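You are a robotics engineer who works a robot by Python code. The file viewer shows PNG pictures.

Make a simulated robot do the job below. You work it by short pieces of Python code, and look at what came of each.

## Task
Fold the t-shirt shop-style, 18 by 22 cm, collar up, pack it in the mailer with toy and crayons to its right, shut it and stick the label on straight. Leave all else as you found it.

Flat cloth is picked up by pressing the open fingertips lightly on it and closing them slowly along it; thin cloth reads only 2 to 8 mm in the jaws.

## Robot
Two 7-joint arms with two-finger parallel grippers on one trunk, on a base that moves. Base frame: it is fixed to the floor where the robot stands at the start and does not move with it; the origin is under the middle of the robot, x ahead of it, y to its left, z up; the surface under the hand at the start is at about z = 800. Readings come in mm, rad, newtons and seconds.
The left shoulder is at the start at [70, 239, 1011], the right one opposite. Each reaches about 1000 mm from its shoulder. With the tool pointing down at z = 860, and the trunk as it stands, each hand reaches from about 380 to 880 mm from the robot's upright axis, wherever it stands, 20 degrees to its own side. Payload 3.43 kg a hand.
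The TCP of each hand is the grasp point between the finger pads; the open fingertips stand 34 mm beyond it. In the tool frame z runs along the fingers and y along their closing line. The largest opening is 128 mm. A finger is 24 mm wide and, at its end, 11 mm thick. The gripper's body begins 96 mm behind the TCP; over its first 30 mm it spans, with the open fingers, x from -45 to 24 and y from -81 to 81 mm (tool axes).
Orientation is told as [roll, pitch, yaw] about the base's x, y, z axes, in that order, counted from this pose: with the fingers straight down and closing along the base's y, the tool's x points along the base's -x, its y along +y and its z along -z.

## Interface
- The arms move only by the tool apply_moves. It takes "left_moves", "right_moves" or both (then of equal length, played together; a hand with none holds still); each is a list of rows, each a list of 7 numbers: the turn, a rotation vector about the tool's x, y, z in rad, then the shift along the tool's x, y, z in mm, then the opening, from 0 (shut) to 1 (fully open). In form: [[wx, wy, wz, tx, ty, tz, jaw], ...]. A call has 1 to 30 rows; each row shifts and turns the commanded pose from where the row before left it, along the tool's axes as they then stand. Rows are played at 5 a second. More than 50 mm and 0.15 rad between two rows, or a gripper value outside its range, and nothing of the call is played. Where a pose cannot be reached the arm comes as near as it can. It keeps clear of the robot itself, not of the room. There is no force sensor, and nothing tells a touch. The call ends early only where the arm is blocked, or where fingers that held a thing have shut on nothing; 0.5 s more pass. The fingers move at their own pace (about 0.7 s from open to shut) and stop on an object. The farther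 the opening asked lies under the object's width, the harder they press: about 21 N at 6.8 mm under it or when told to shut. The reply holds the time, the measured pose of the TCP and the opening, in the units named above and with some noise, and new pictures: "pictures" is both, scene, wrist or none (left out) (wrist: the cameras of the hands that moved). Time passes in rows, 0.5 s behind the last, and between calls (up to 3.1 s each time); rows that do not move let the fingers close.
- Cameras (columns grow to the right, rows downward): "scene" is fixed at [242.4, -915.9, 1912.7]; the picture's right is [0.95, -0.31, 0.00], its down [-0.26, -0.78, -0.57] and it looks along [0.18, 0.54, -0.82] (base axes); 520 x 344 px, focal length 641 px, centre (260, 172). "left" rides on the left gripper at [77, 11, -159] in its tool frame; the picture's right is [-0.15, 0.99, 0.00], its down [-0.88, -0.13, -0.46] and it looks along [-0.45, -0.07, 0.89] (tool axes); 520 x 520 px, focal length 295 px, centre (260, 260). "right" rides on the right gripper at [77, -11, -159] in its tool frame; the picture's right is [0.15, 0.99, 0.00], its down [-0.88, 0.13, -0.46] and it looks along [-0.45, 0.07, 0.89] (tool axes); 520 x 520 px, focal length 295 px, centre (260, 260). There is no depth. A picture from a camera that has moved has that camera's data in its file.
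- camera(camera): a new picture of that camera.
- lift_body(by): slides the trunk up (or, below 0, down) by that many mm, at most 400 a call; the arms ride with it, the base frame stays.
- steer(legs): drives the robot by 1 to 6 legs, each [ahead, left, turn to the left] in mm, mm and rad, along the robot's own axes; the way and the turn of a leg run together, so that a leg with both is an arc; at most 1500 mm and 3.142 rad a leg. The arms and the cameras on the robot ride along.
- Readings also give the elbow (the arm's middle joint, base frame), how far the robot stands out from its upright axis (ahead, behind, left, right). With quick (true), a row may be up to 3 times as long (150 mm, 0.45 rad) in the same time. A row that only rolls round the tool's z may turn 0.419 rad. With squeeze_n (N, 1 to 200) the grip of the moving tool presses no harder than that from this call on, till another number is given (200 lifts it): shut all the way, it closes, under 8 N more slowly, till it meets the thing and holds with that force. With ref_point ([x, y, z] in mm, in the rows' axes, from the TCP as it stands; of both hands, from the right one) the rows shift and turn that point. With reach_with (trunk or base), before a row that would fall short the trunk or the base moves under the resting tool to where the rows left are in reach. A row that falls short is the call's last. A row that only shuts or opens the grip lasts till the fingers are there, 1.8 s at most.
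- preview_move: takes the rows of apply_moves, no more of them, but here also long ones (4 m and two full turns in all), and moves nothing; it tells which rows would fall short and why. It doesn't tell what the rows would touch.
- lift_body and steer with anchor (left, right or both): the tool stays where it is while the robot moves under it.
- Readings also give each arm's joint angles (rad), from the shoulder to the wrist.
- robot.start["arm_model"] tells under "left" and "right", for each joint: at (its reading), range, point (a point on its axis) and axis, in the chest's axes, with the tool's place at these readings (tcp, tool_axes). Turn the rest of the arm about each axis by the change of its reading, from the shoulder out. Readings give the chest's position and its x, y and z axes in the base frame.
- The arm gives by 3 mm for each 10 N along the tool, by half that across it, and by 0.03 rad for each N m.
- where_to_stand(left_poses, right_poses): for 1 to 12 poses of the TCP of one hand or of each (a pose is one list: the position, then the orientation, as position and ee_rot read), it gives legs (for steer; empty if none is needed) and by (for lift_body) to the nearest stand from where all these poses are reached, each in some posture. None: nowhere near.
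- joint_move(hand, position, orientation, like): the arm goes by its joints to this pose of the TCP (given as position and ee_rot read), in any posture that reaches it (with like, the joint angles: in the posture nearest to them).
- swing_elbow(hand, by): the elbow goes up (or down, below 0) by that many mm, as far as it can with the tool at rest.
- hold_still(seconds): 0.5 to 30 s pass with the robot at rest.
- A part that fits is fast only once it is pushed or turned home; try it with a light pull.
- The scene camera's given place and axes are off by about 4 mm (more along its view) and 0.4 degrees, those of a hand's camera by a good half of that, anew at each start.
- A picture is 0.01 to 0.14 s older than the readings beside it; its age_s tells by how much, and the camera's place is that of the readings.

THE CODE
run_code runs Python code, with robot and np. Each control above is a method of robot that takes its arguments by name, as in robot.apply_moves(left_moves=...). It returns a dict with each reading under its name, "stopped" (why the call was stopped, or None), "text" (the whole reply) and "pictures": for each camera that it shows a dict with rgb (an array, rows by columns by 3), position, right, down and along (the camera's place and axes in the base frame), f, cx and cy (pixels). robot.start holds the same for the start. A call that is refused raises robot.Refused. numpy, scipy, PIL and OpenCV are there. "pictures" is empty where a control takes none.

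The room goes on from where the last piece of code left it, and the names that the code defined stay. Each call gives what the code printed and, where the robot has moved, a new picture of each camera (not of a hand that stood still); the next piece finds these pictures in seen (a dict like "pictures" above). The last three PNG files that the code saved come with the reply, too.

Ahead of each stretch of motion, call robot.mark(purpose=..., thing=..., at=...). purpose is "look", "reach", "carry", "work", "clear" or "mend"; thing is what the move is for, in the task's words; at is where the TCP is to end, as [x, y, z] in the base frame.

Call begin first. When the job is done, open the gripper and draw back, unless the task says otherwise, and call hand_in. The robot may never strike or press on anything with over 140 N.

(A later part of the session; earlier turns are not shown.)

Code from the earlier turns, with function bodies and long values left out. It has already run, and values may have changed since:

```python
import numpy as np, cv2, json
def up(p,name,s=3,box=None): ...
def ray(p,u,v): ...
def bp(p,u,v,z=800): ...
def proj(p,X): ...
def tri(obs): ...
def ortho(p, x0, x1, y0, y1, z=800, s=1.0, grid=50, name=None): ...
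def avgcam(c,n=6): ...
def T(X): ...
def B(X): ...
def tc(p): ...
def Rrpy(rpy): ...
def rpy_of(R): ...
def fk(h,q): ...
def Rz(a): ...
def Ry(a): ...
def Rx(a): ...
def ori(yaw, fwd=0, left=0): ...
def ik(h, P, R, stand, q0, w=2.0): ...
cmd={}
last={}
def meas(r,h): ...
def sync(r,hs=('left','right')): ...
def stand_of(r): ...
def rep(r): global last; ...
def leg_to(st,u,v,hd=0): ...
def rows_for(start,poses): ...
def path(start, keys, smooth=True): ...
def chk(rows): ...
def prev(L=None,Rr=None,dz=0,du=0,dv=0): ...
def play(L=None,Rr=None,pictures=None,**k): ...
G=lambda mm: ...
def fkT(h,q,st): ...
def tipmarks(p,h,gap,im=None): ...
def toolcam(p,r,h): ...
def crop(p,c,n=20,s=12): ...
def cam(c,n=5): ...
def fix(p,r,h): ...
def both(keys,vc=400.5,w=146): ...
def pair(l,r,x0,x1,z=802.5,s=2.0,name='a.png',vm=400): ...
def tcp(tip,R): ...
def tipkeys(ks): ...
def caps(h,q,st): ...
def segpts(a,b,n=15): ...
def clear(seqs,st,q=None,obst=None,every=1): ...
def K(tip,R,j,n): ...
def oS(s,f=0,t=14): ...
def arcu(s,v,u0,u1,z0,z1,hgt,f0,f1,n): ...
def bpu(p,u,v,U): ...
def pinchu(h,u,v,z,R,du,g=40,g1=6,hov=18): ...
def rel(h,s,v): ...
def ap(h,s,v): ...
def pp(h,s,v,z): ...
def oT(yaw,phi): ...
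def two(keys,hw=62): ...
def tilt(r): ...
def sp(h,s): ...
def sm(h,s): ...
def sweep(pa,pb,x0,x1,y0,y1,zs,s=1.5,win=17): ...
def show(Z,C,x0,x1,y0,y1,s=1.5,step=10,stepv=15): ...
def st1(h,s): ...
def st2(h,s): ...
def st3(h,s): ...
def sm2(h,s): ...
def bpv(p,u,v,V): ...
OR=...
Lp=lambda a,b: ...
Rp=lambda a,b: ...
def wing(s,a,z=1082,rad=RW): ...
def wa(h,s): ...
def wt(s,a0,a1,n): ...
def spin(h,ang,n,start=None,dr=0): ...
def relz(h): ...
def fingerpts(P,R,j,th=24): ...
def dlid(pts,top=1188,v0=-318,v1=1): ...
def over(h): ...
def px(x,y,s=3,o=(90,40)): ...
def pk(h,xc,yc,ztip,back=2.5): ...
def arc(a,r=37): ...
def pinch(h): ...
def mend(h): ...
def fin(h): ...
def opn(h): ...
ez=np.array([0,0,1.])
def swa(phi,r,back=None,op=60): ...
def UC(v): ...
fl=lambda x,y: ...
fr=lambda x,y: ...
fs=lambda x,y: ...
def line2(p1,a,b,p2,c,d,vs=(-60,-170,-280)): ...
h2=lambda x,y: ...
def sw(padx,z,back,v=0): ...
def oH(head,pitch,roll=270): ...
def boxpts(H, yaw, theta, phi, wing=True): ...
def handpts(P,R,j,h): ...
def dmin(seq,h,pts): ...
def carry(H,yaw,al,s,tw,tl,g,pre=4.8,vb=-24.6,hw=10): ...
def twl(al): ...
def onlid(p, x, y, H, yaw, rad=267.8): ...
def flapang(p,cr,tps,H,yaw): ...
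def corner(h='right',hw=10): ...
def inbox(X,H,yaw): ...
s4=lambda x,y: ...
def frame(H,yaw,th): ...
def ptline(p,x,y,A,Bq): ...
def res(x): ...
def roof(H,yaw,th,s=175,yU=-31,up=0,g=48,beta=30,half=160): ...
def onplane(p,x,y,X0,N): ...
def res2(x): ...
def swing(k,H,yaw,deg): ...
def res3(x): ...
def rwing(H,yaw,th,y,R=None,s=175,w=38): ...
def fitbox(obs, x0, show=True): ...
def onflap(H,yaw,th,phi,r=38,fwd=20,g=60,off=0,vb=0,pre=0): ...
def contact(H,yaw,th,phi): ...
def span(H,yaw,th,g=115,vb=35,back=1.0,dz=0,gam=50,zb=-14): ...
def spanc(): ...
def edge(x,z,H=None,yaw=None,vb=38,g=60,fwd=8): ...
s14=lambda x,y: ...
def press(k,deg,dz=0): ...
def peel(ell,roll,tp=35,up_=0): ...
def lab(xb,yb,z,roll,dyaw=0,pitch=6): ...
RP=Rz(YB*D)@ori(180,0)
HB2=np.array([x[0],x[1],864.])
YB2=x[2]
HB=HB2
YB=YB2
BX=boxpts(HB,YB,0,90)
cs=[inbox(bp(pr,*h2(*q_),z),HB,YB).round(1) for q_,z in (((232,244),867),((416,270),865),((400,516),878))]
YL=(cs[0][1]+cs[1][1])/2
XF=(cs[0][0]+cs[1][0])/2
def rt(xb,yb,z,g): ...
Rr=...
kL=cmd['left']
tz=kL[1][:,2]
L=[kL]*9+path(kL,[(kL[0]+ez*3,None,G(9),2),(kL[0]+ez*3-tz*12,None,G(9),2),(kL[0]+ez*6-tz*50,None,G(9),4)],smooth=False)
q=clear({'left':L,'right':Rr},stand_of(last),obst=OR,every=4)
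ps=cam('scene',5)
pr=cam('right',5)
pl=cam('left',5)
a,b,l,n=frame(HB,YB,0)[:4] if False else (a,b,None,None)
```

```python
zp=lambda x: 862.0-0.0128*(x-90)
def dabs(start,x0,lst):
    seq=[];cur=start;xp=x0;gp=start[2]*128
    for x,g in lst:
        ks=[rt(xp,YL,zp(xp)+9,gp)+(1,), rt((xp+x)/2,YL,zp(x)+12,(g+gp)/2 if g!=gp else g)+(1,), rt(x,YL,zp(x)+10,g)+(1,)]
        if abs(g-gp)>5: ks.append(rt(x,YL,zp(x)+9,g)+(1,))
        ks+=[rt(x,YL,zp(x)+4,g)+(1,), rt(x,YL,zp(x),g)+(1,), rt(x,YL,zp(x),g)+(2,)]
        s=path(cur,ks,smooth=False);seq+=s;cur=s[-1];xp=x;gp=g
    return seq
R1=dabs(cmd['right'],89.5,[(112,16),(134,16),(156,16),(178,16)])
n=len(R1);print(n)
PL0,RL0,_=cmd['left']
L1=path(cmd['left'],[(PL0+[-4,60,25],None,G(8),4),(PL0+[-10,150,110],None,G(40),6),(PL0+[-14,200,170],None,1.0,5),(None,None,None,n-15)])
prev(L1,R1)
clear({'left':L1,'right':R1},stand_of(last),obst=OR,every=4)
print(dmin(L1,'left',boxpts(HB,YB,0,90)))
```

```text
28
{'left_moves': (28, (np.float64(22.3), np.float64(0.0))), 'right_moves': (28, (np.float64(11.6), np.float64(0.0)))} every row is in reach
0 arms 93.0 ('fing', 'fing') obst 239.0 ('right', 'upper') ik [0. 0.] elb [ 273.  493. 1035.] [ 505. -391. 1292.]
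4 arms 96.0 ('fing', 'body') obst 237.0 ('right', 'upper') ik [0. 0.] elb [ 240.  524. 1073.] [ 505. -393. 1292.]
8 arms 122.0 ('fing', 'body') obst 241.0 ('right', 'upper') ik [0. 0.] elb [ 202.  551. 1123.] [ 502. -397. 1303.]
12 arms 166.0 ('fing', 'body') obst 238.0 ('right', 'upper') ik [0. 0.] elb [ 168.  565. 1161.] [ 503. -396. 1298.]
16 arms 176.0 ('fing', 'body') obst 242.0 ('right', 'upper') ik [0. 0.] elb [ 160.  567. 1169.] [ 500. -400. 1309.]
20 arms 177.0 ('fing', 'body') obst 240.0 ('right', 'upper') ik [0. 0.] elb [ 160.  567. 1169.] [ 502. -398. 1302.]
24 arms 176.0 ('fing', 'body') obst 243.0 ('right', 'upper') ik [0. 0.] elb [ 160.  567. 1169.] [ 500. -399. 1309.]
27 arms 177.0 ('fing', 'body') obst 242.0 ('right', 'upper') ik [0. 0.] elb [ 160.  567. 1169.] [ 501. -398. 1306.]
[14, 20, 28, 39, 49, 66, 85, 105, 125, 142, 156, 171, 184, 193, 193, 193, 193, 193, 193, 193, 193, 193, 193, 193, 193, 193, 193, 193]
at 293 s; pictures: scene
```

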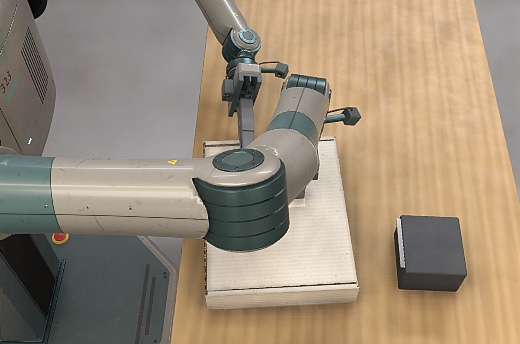

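```python
robot.mark(purpose='work',thing='label',at=B(R1[-1][0]).tolist())
r=play(L1,R1,pictures='both')
print(meas(r,'right')[0], cmd['right'][0])
```

```text
t 298.6 stopped: None stand [  20.436  -95.447    0.001 1205.5  ]
  left [ 476.4  191.6 1068.1] err [-2.   0.4 -0.7] rot err [ 0.003 -0.002  0.004] gap 127.7 elbow [ 154.  565. 1173.] q [ 0.97  1.47 -1.24  2.   -0.14  0.93  0.02]
  right [ 504.7 -110.6  897.4] err [-0.3 -1.5  2.5] rot err [-0.002 -0.003  0.003] gap 16.6 elbow [ 500. -402. 1309.] q [ 1.86  0.22 -2.12  2.   -1.5   1.02  1.59]
[ 504.66  -110.607  897.4  ] [ 504.95  -109.133  894.874]
at 299 s; pictures: scene, right, left
```

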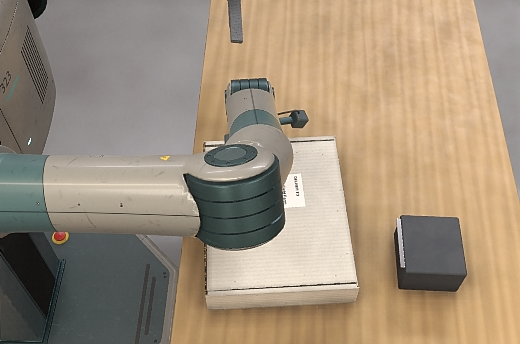

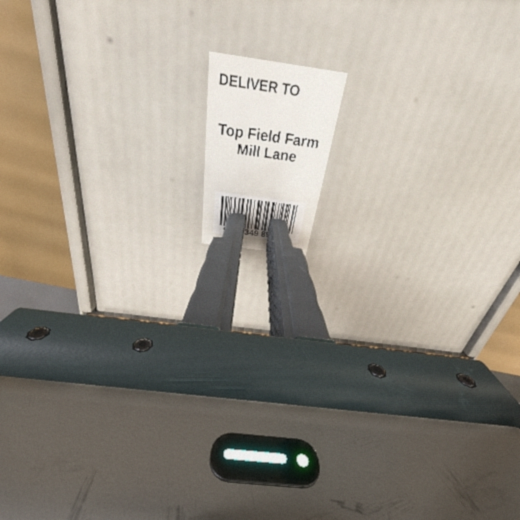

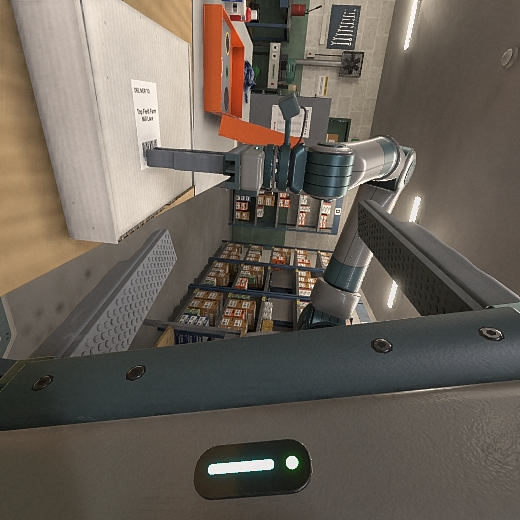

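```python
R2=dabs(cmd['right'],178,[(178,52),(156,52),(134,52),(111,52),(88.5,52)])
print(len(R2))
robot.mark(purpose='work',thing='label',at=B(R2[-1][0]).tolist())
r=play(None,R2,pictures='wrist')
print(meas(r,'right')[0], cmd['right'][0])
```

```text
36
t 307.2 stopped: None stand [  20.248  -95.515    0.001 1205.1  ]
  left [ 476.1  191.5 1068.8] err [-2.3  0.3  0. ] rot err [ 0.003 -0.002  0.004] gap 127.7 elbow [ 154.  565. 1173.] q [ 0.97  1.47 -1.24  2.   -0.14  0.93  0.02]
  right [ 594.5 -102.8  898.9] err [ 0.4 -1.7  2.9] rot err [-0.002 -0.003  0.003] gap 52.2 elbow [ 505. -393. 1290.] q [ 1.81  0.2  -2.1   1.7  -1.38  1.08  1.3 ]
[ 594.487 -102.843  898.9  ] [ 594.089 -101.103  896.019]
at 307 s; pictures: scene, right
```

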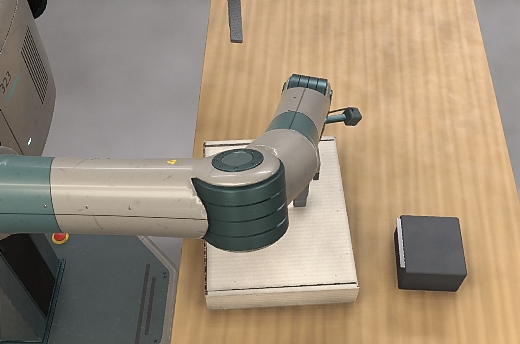

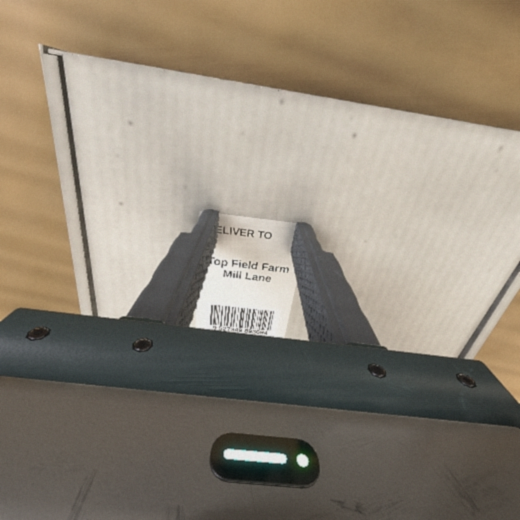

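```python
P0=cmd['right'][0]
R3=path(cmd['right'],[(P0+[0,0,35],None,G(54),2),(P0+[-40,-15,130],None,0.8,4),(np.array([480,-160,1085]),None,1.0,5)])
prev(None,R3)
clear({'right':R3},stand_of(last),obst=OR,every=3)
```

```text
{'right_moves': (11, (np.float64(29.0), np.float64(0.0)))} every row is in reach
0 arms 195.0 ('fing', 'body') obst 242.0 ('right', 'upper') ik [0.] elb [ 154.  569. 1172.] [ 503. -391. 1297.]
3 arms 194.0 ('fing', 'body') obst 258.0 ('right', 'upper') ik [0.] elb [ 154.  569. 1172.] [ 488. -407. 1341.]
6 arms 212.0 ('fing', 'body') obst 275.0 ('right', 'upper') ik [0.] elb [ 154.  569. 1172.] [ 465. -434. 1385.]
9 arms 245.0 ('fing', 'body') obst 283.0 ('right', 'upper') ik [0.] elb [ 154.  569. 1172.] [ 439. -467. 1414.]
10 arms 257.0 ('fing', 'body') obst 285.0 ('right', 'upper') ik [0.] elb [ 154.  569. 1172.] [ 430. -479. 1420.]
at 307 s; pictures: scene
```

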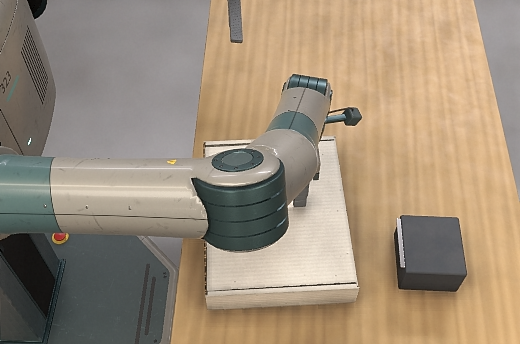

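```python
robot.mark(purpose='clear',thing='label',at=B(R3[-1][0]).tolist())
r=play(None,R3)
ps=cam('scene',5); pr=cam('right',5); pl=cam('left',5)
ortho(pr,380,760,-340,120,z=863.5,s=2.0,name='o_r.png')
up(pl,'l.png',3,(0,0,300,300)); up(ps,'s.png',2)
```

```text
t 310.4 stopped: None stand [  20.888  -95.815    0.001 1205.3  ]
  left [ 476.7  191.5 1068.8] err [-1.7  0.2  0. ] rot err [ 0.003 -0.002  0.004] gap 127.7 elbow [ 154.  565. 1173.] q [ 0.97  1.47 -1.24  2.   -0.14  0.93  0.02]
  right [ 480.3 -161.8 1083.9] err [ 0.3 -1.8 -1.1] rot err [ 0.002 -0.003  0.003] gap 128.0 elbow [ 428. -483. 1423.] q [ 2.17  0.42 -1.94  2.11 -1.14  1.22  1.43]
at 310 s; pictures: scene, right, o_r.png, l.png, s.png
```

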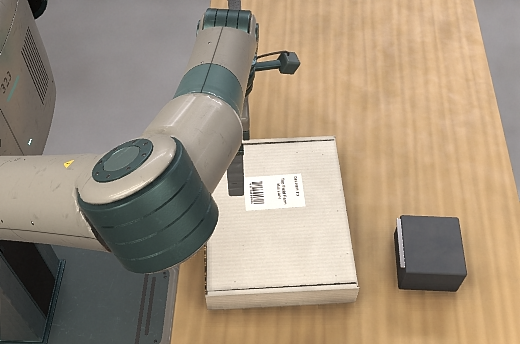

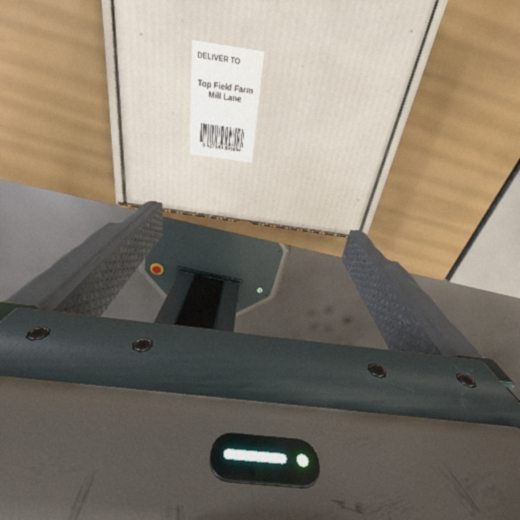

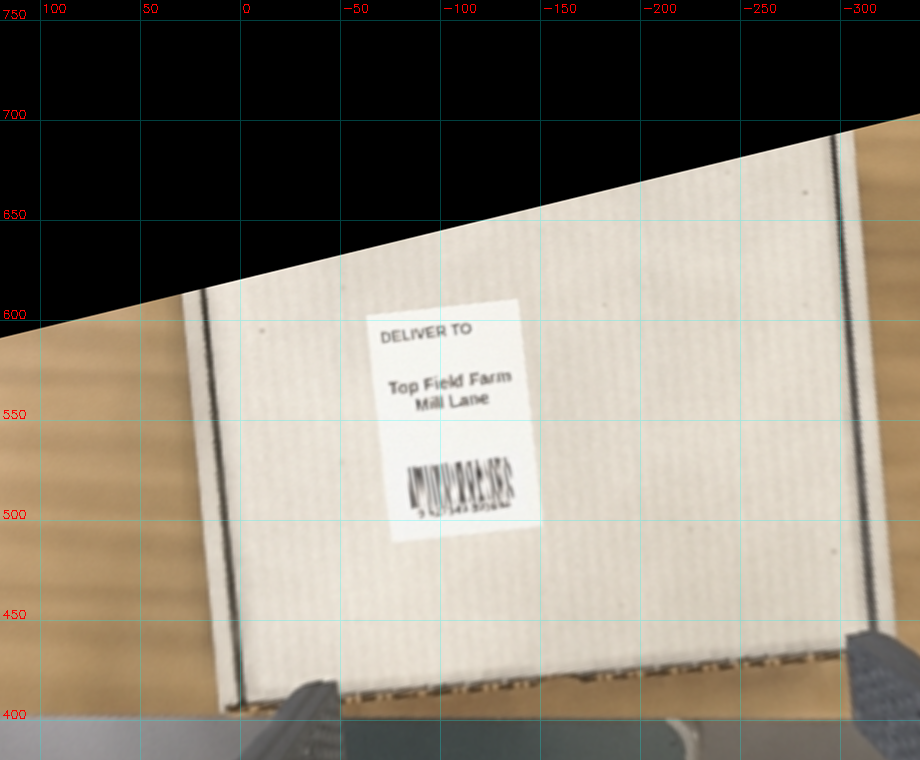

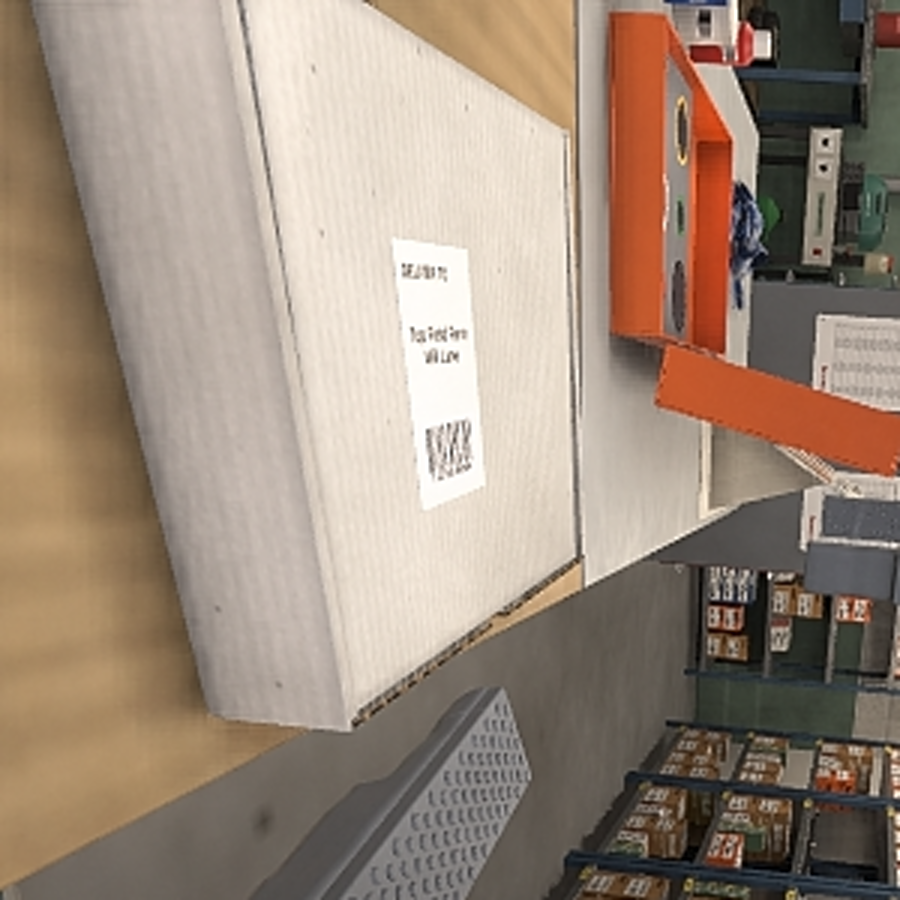

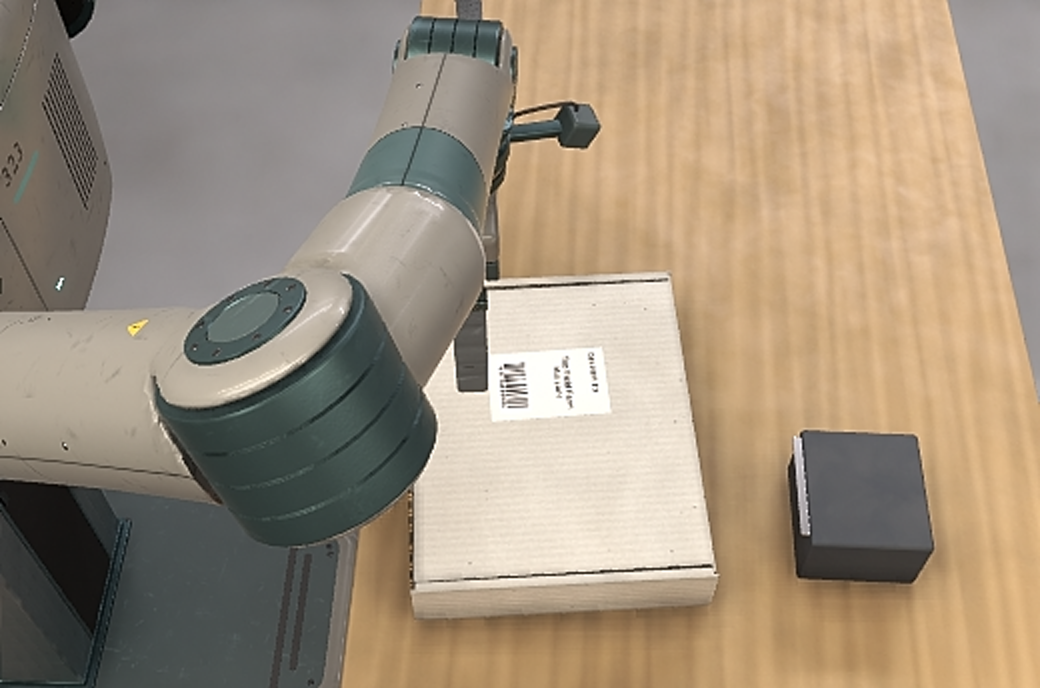

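Request:
hand_in()

```text
Handed in.
```

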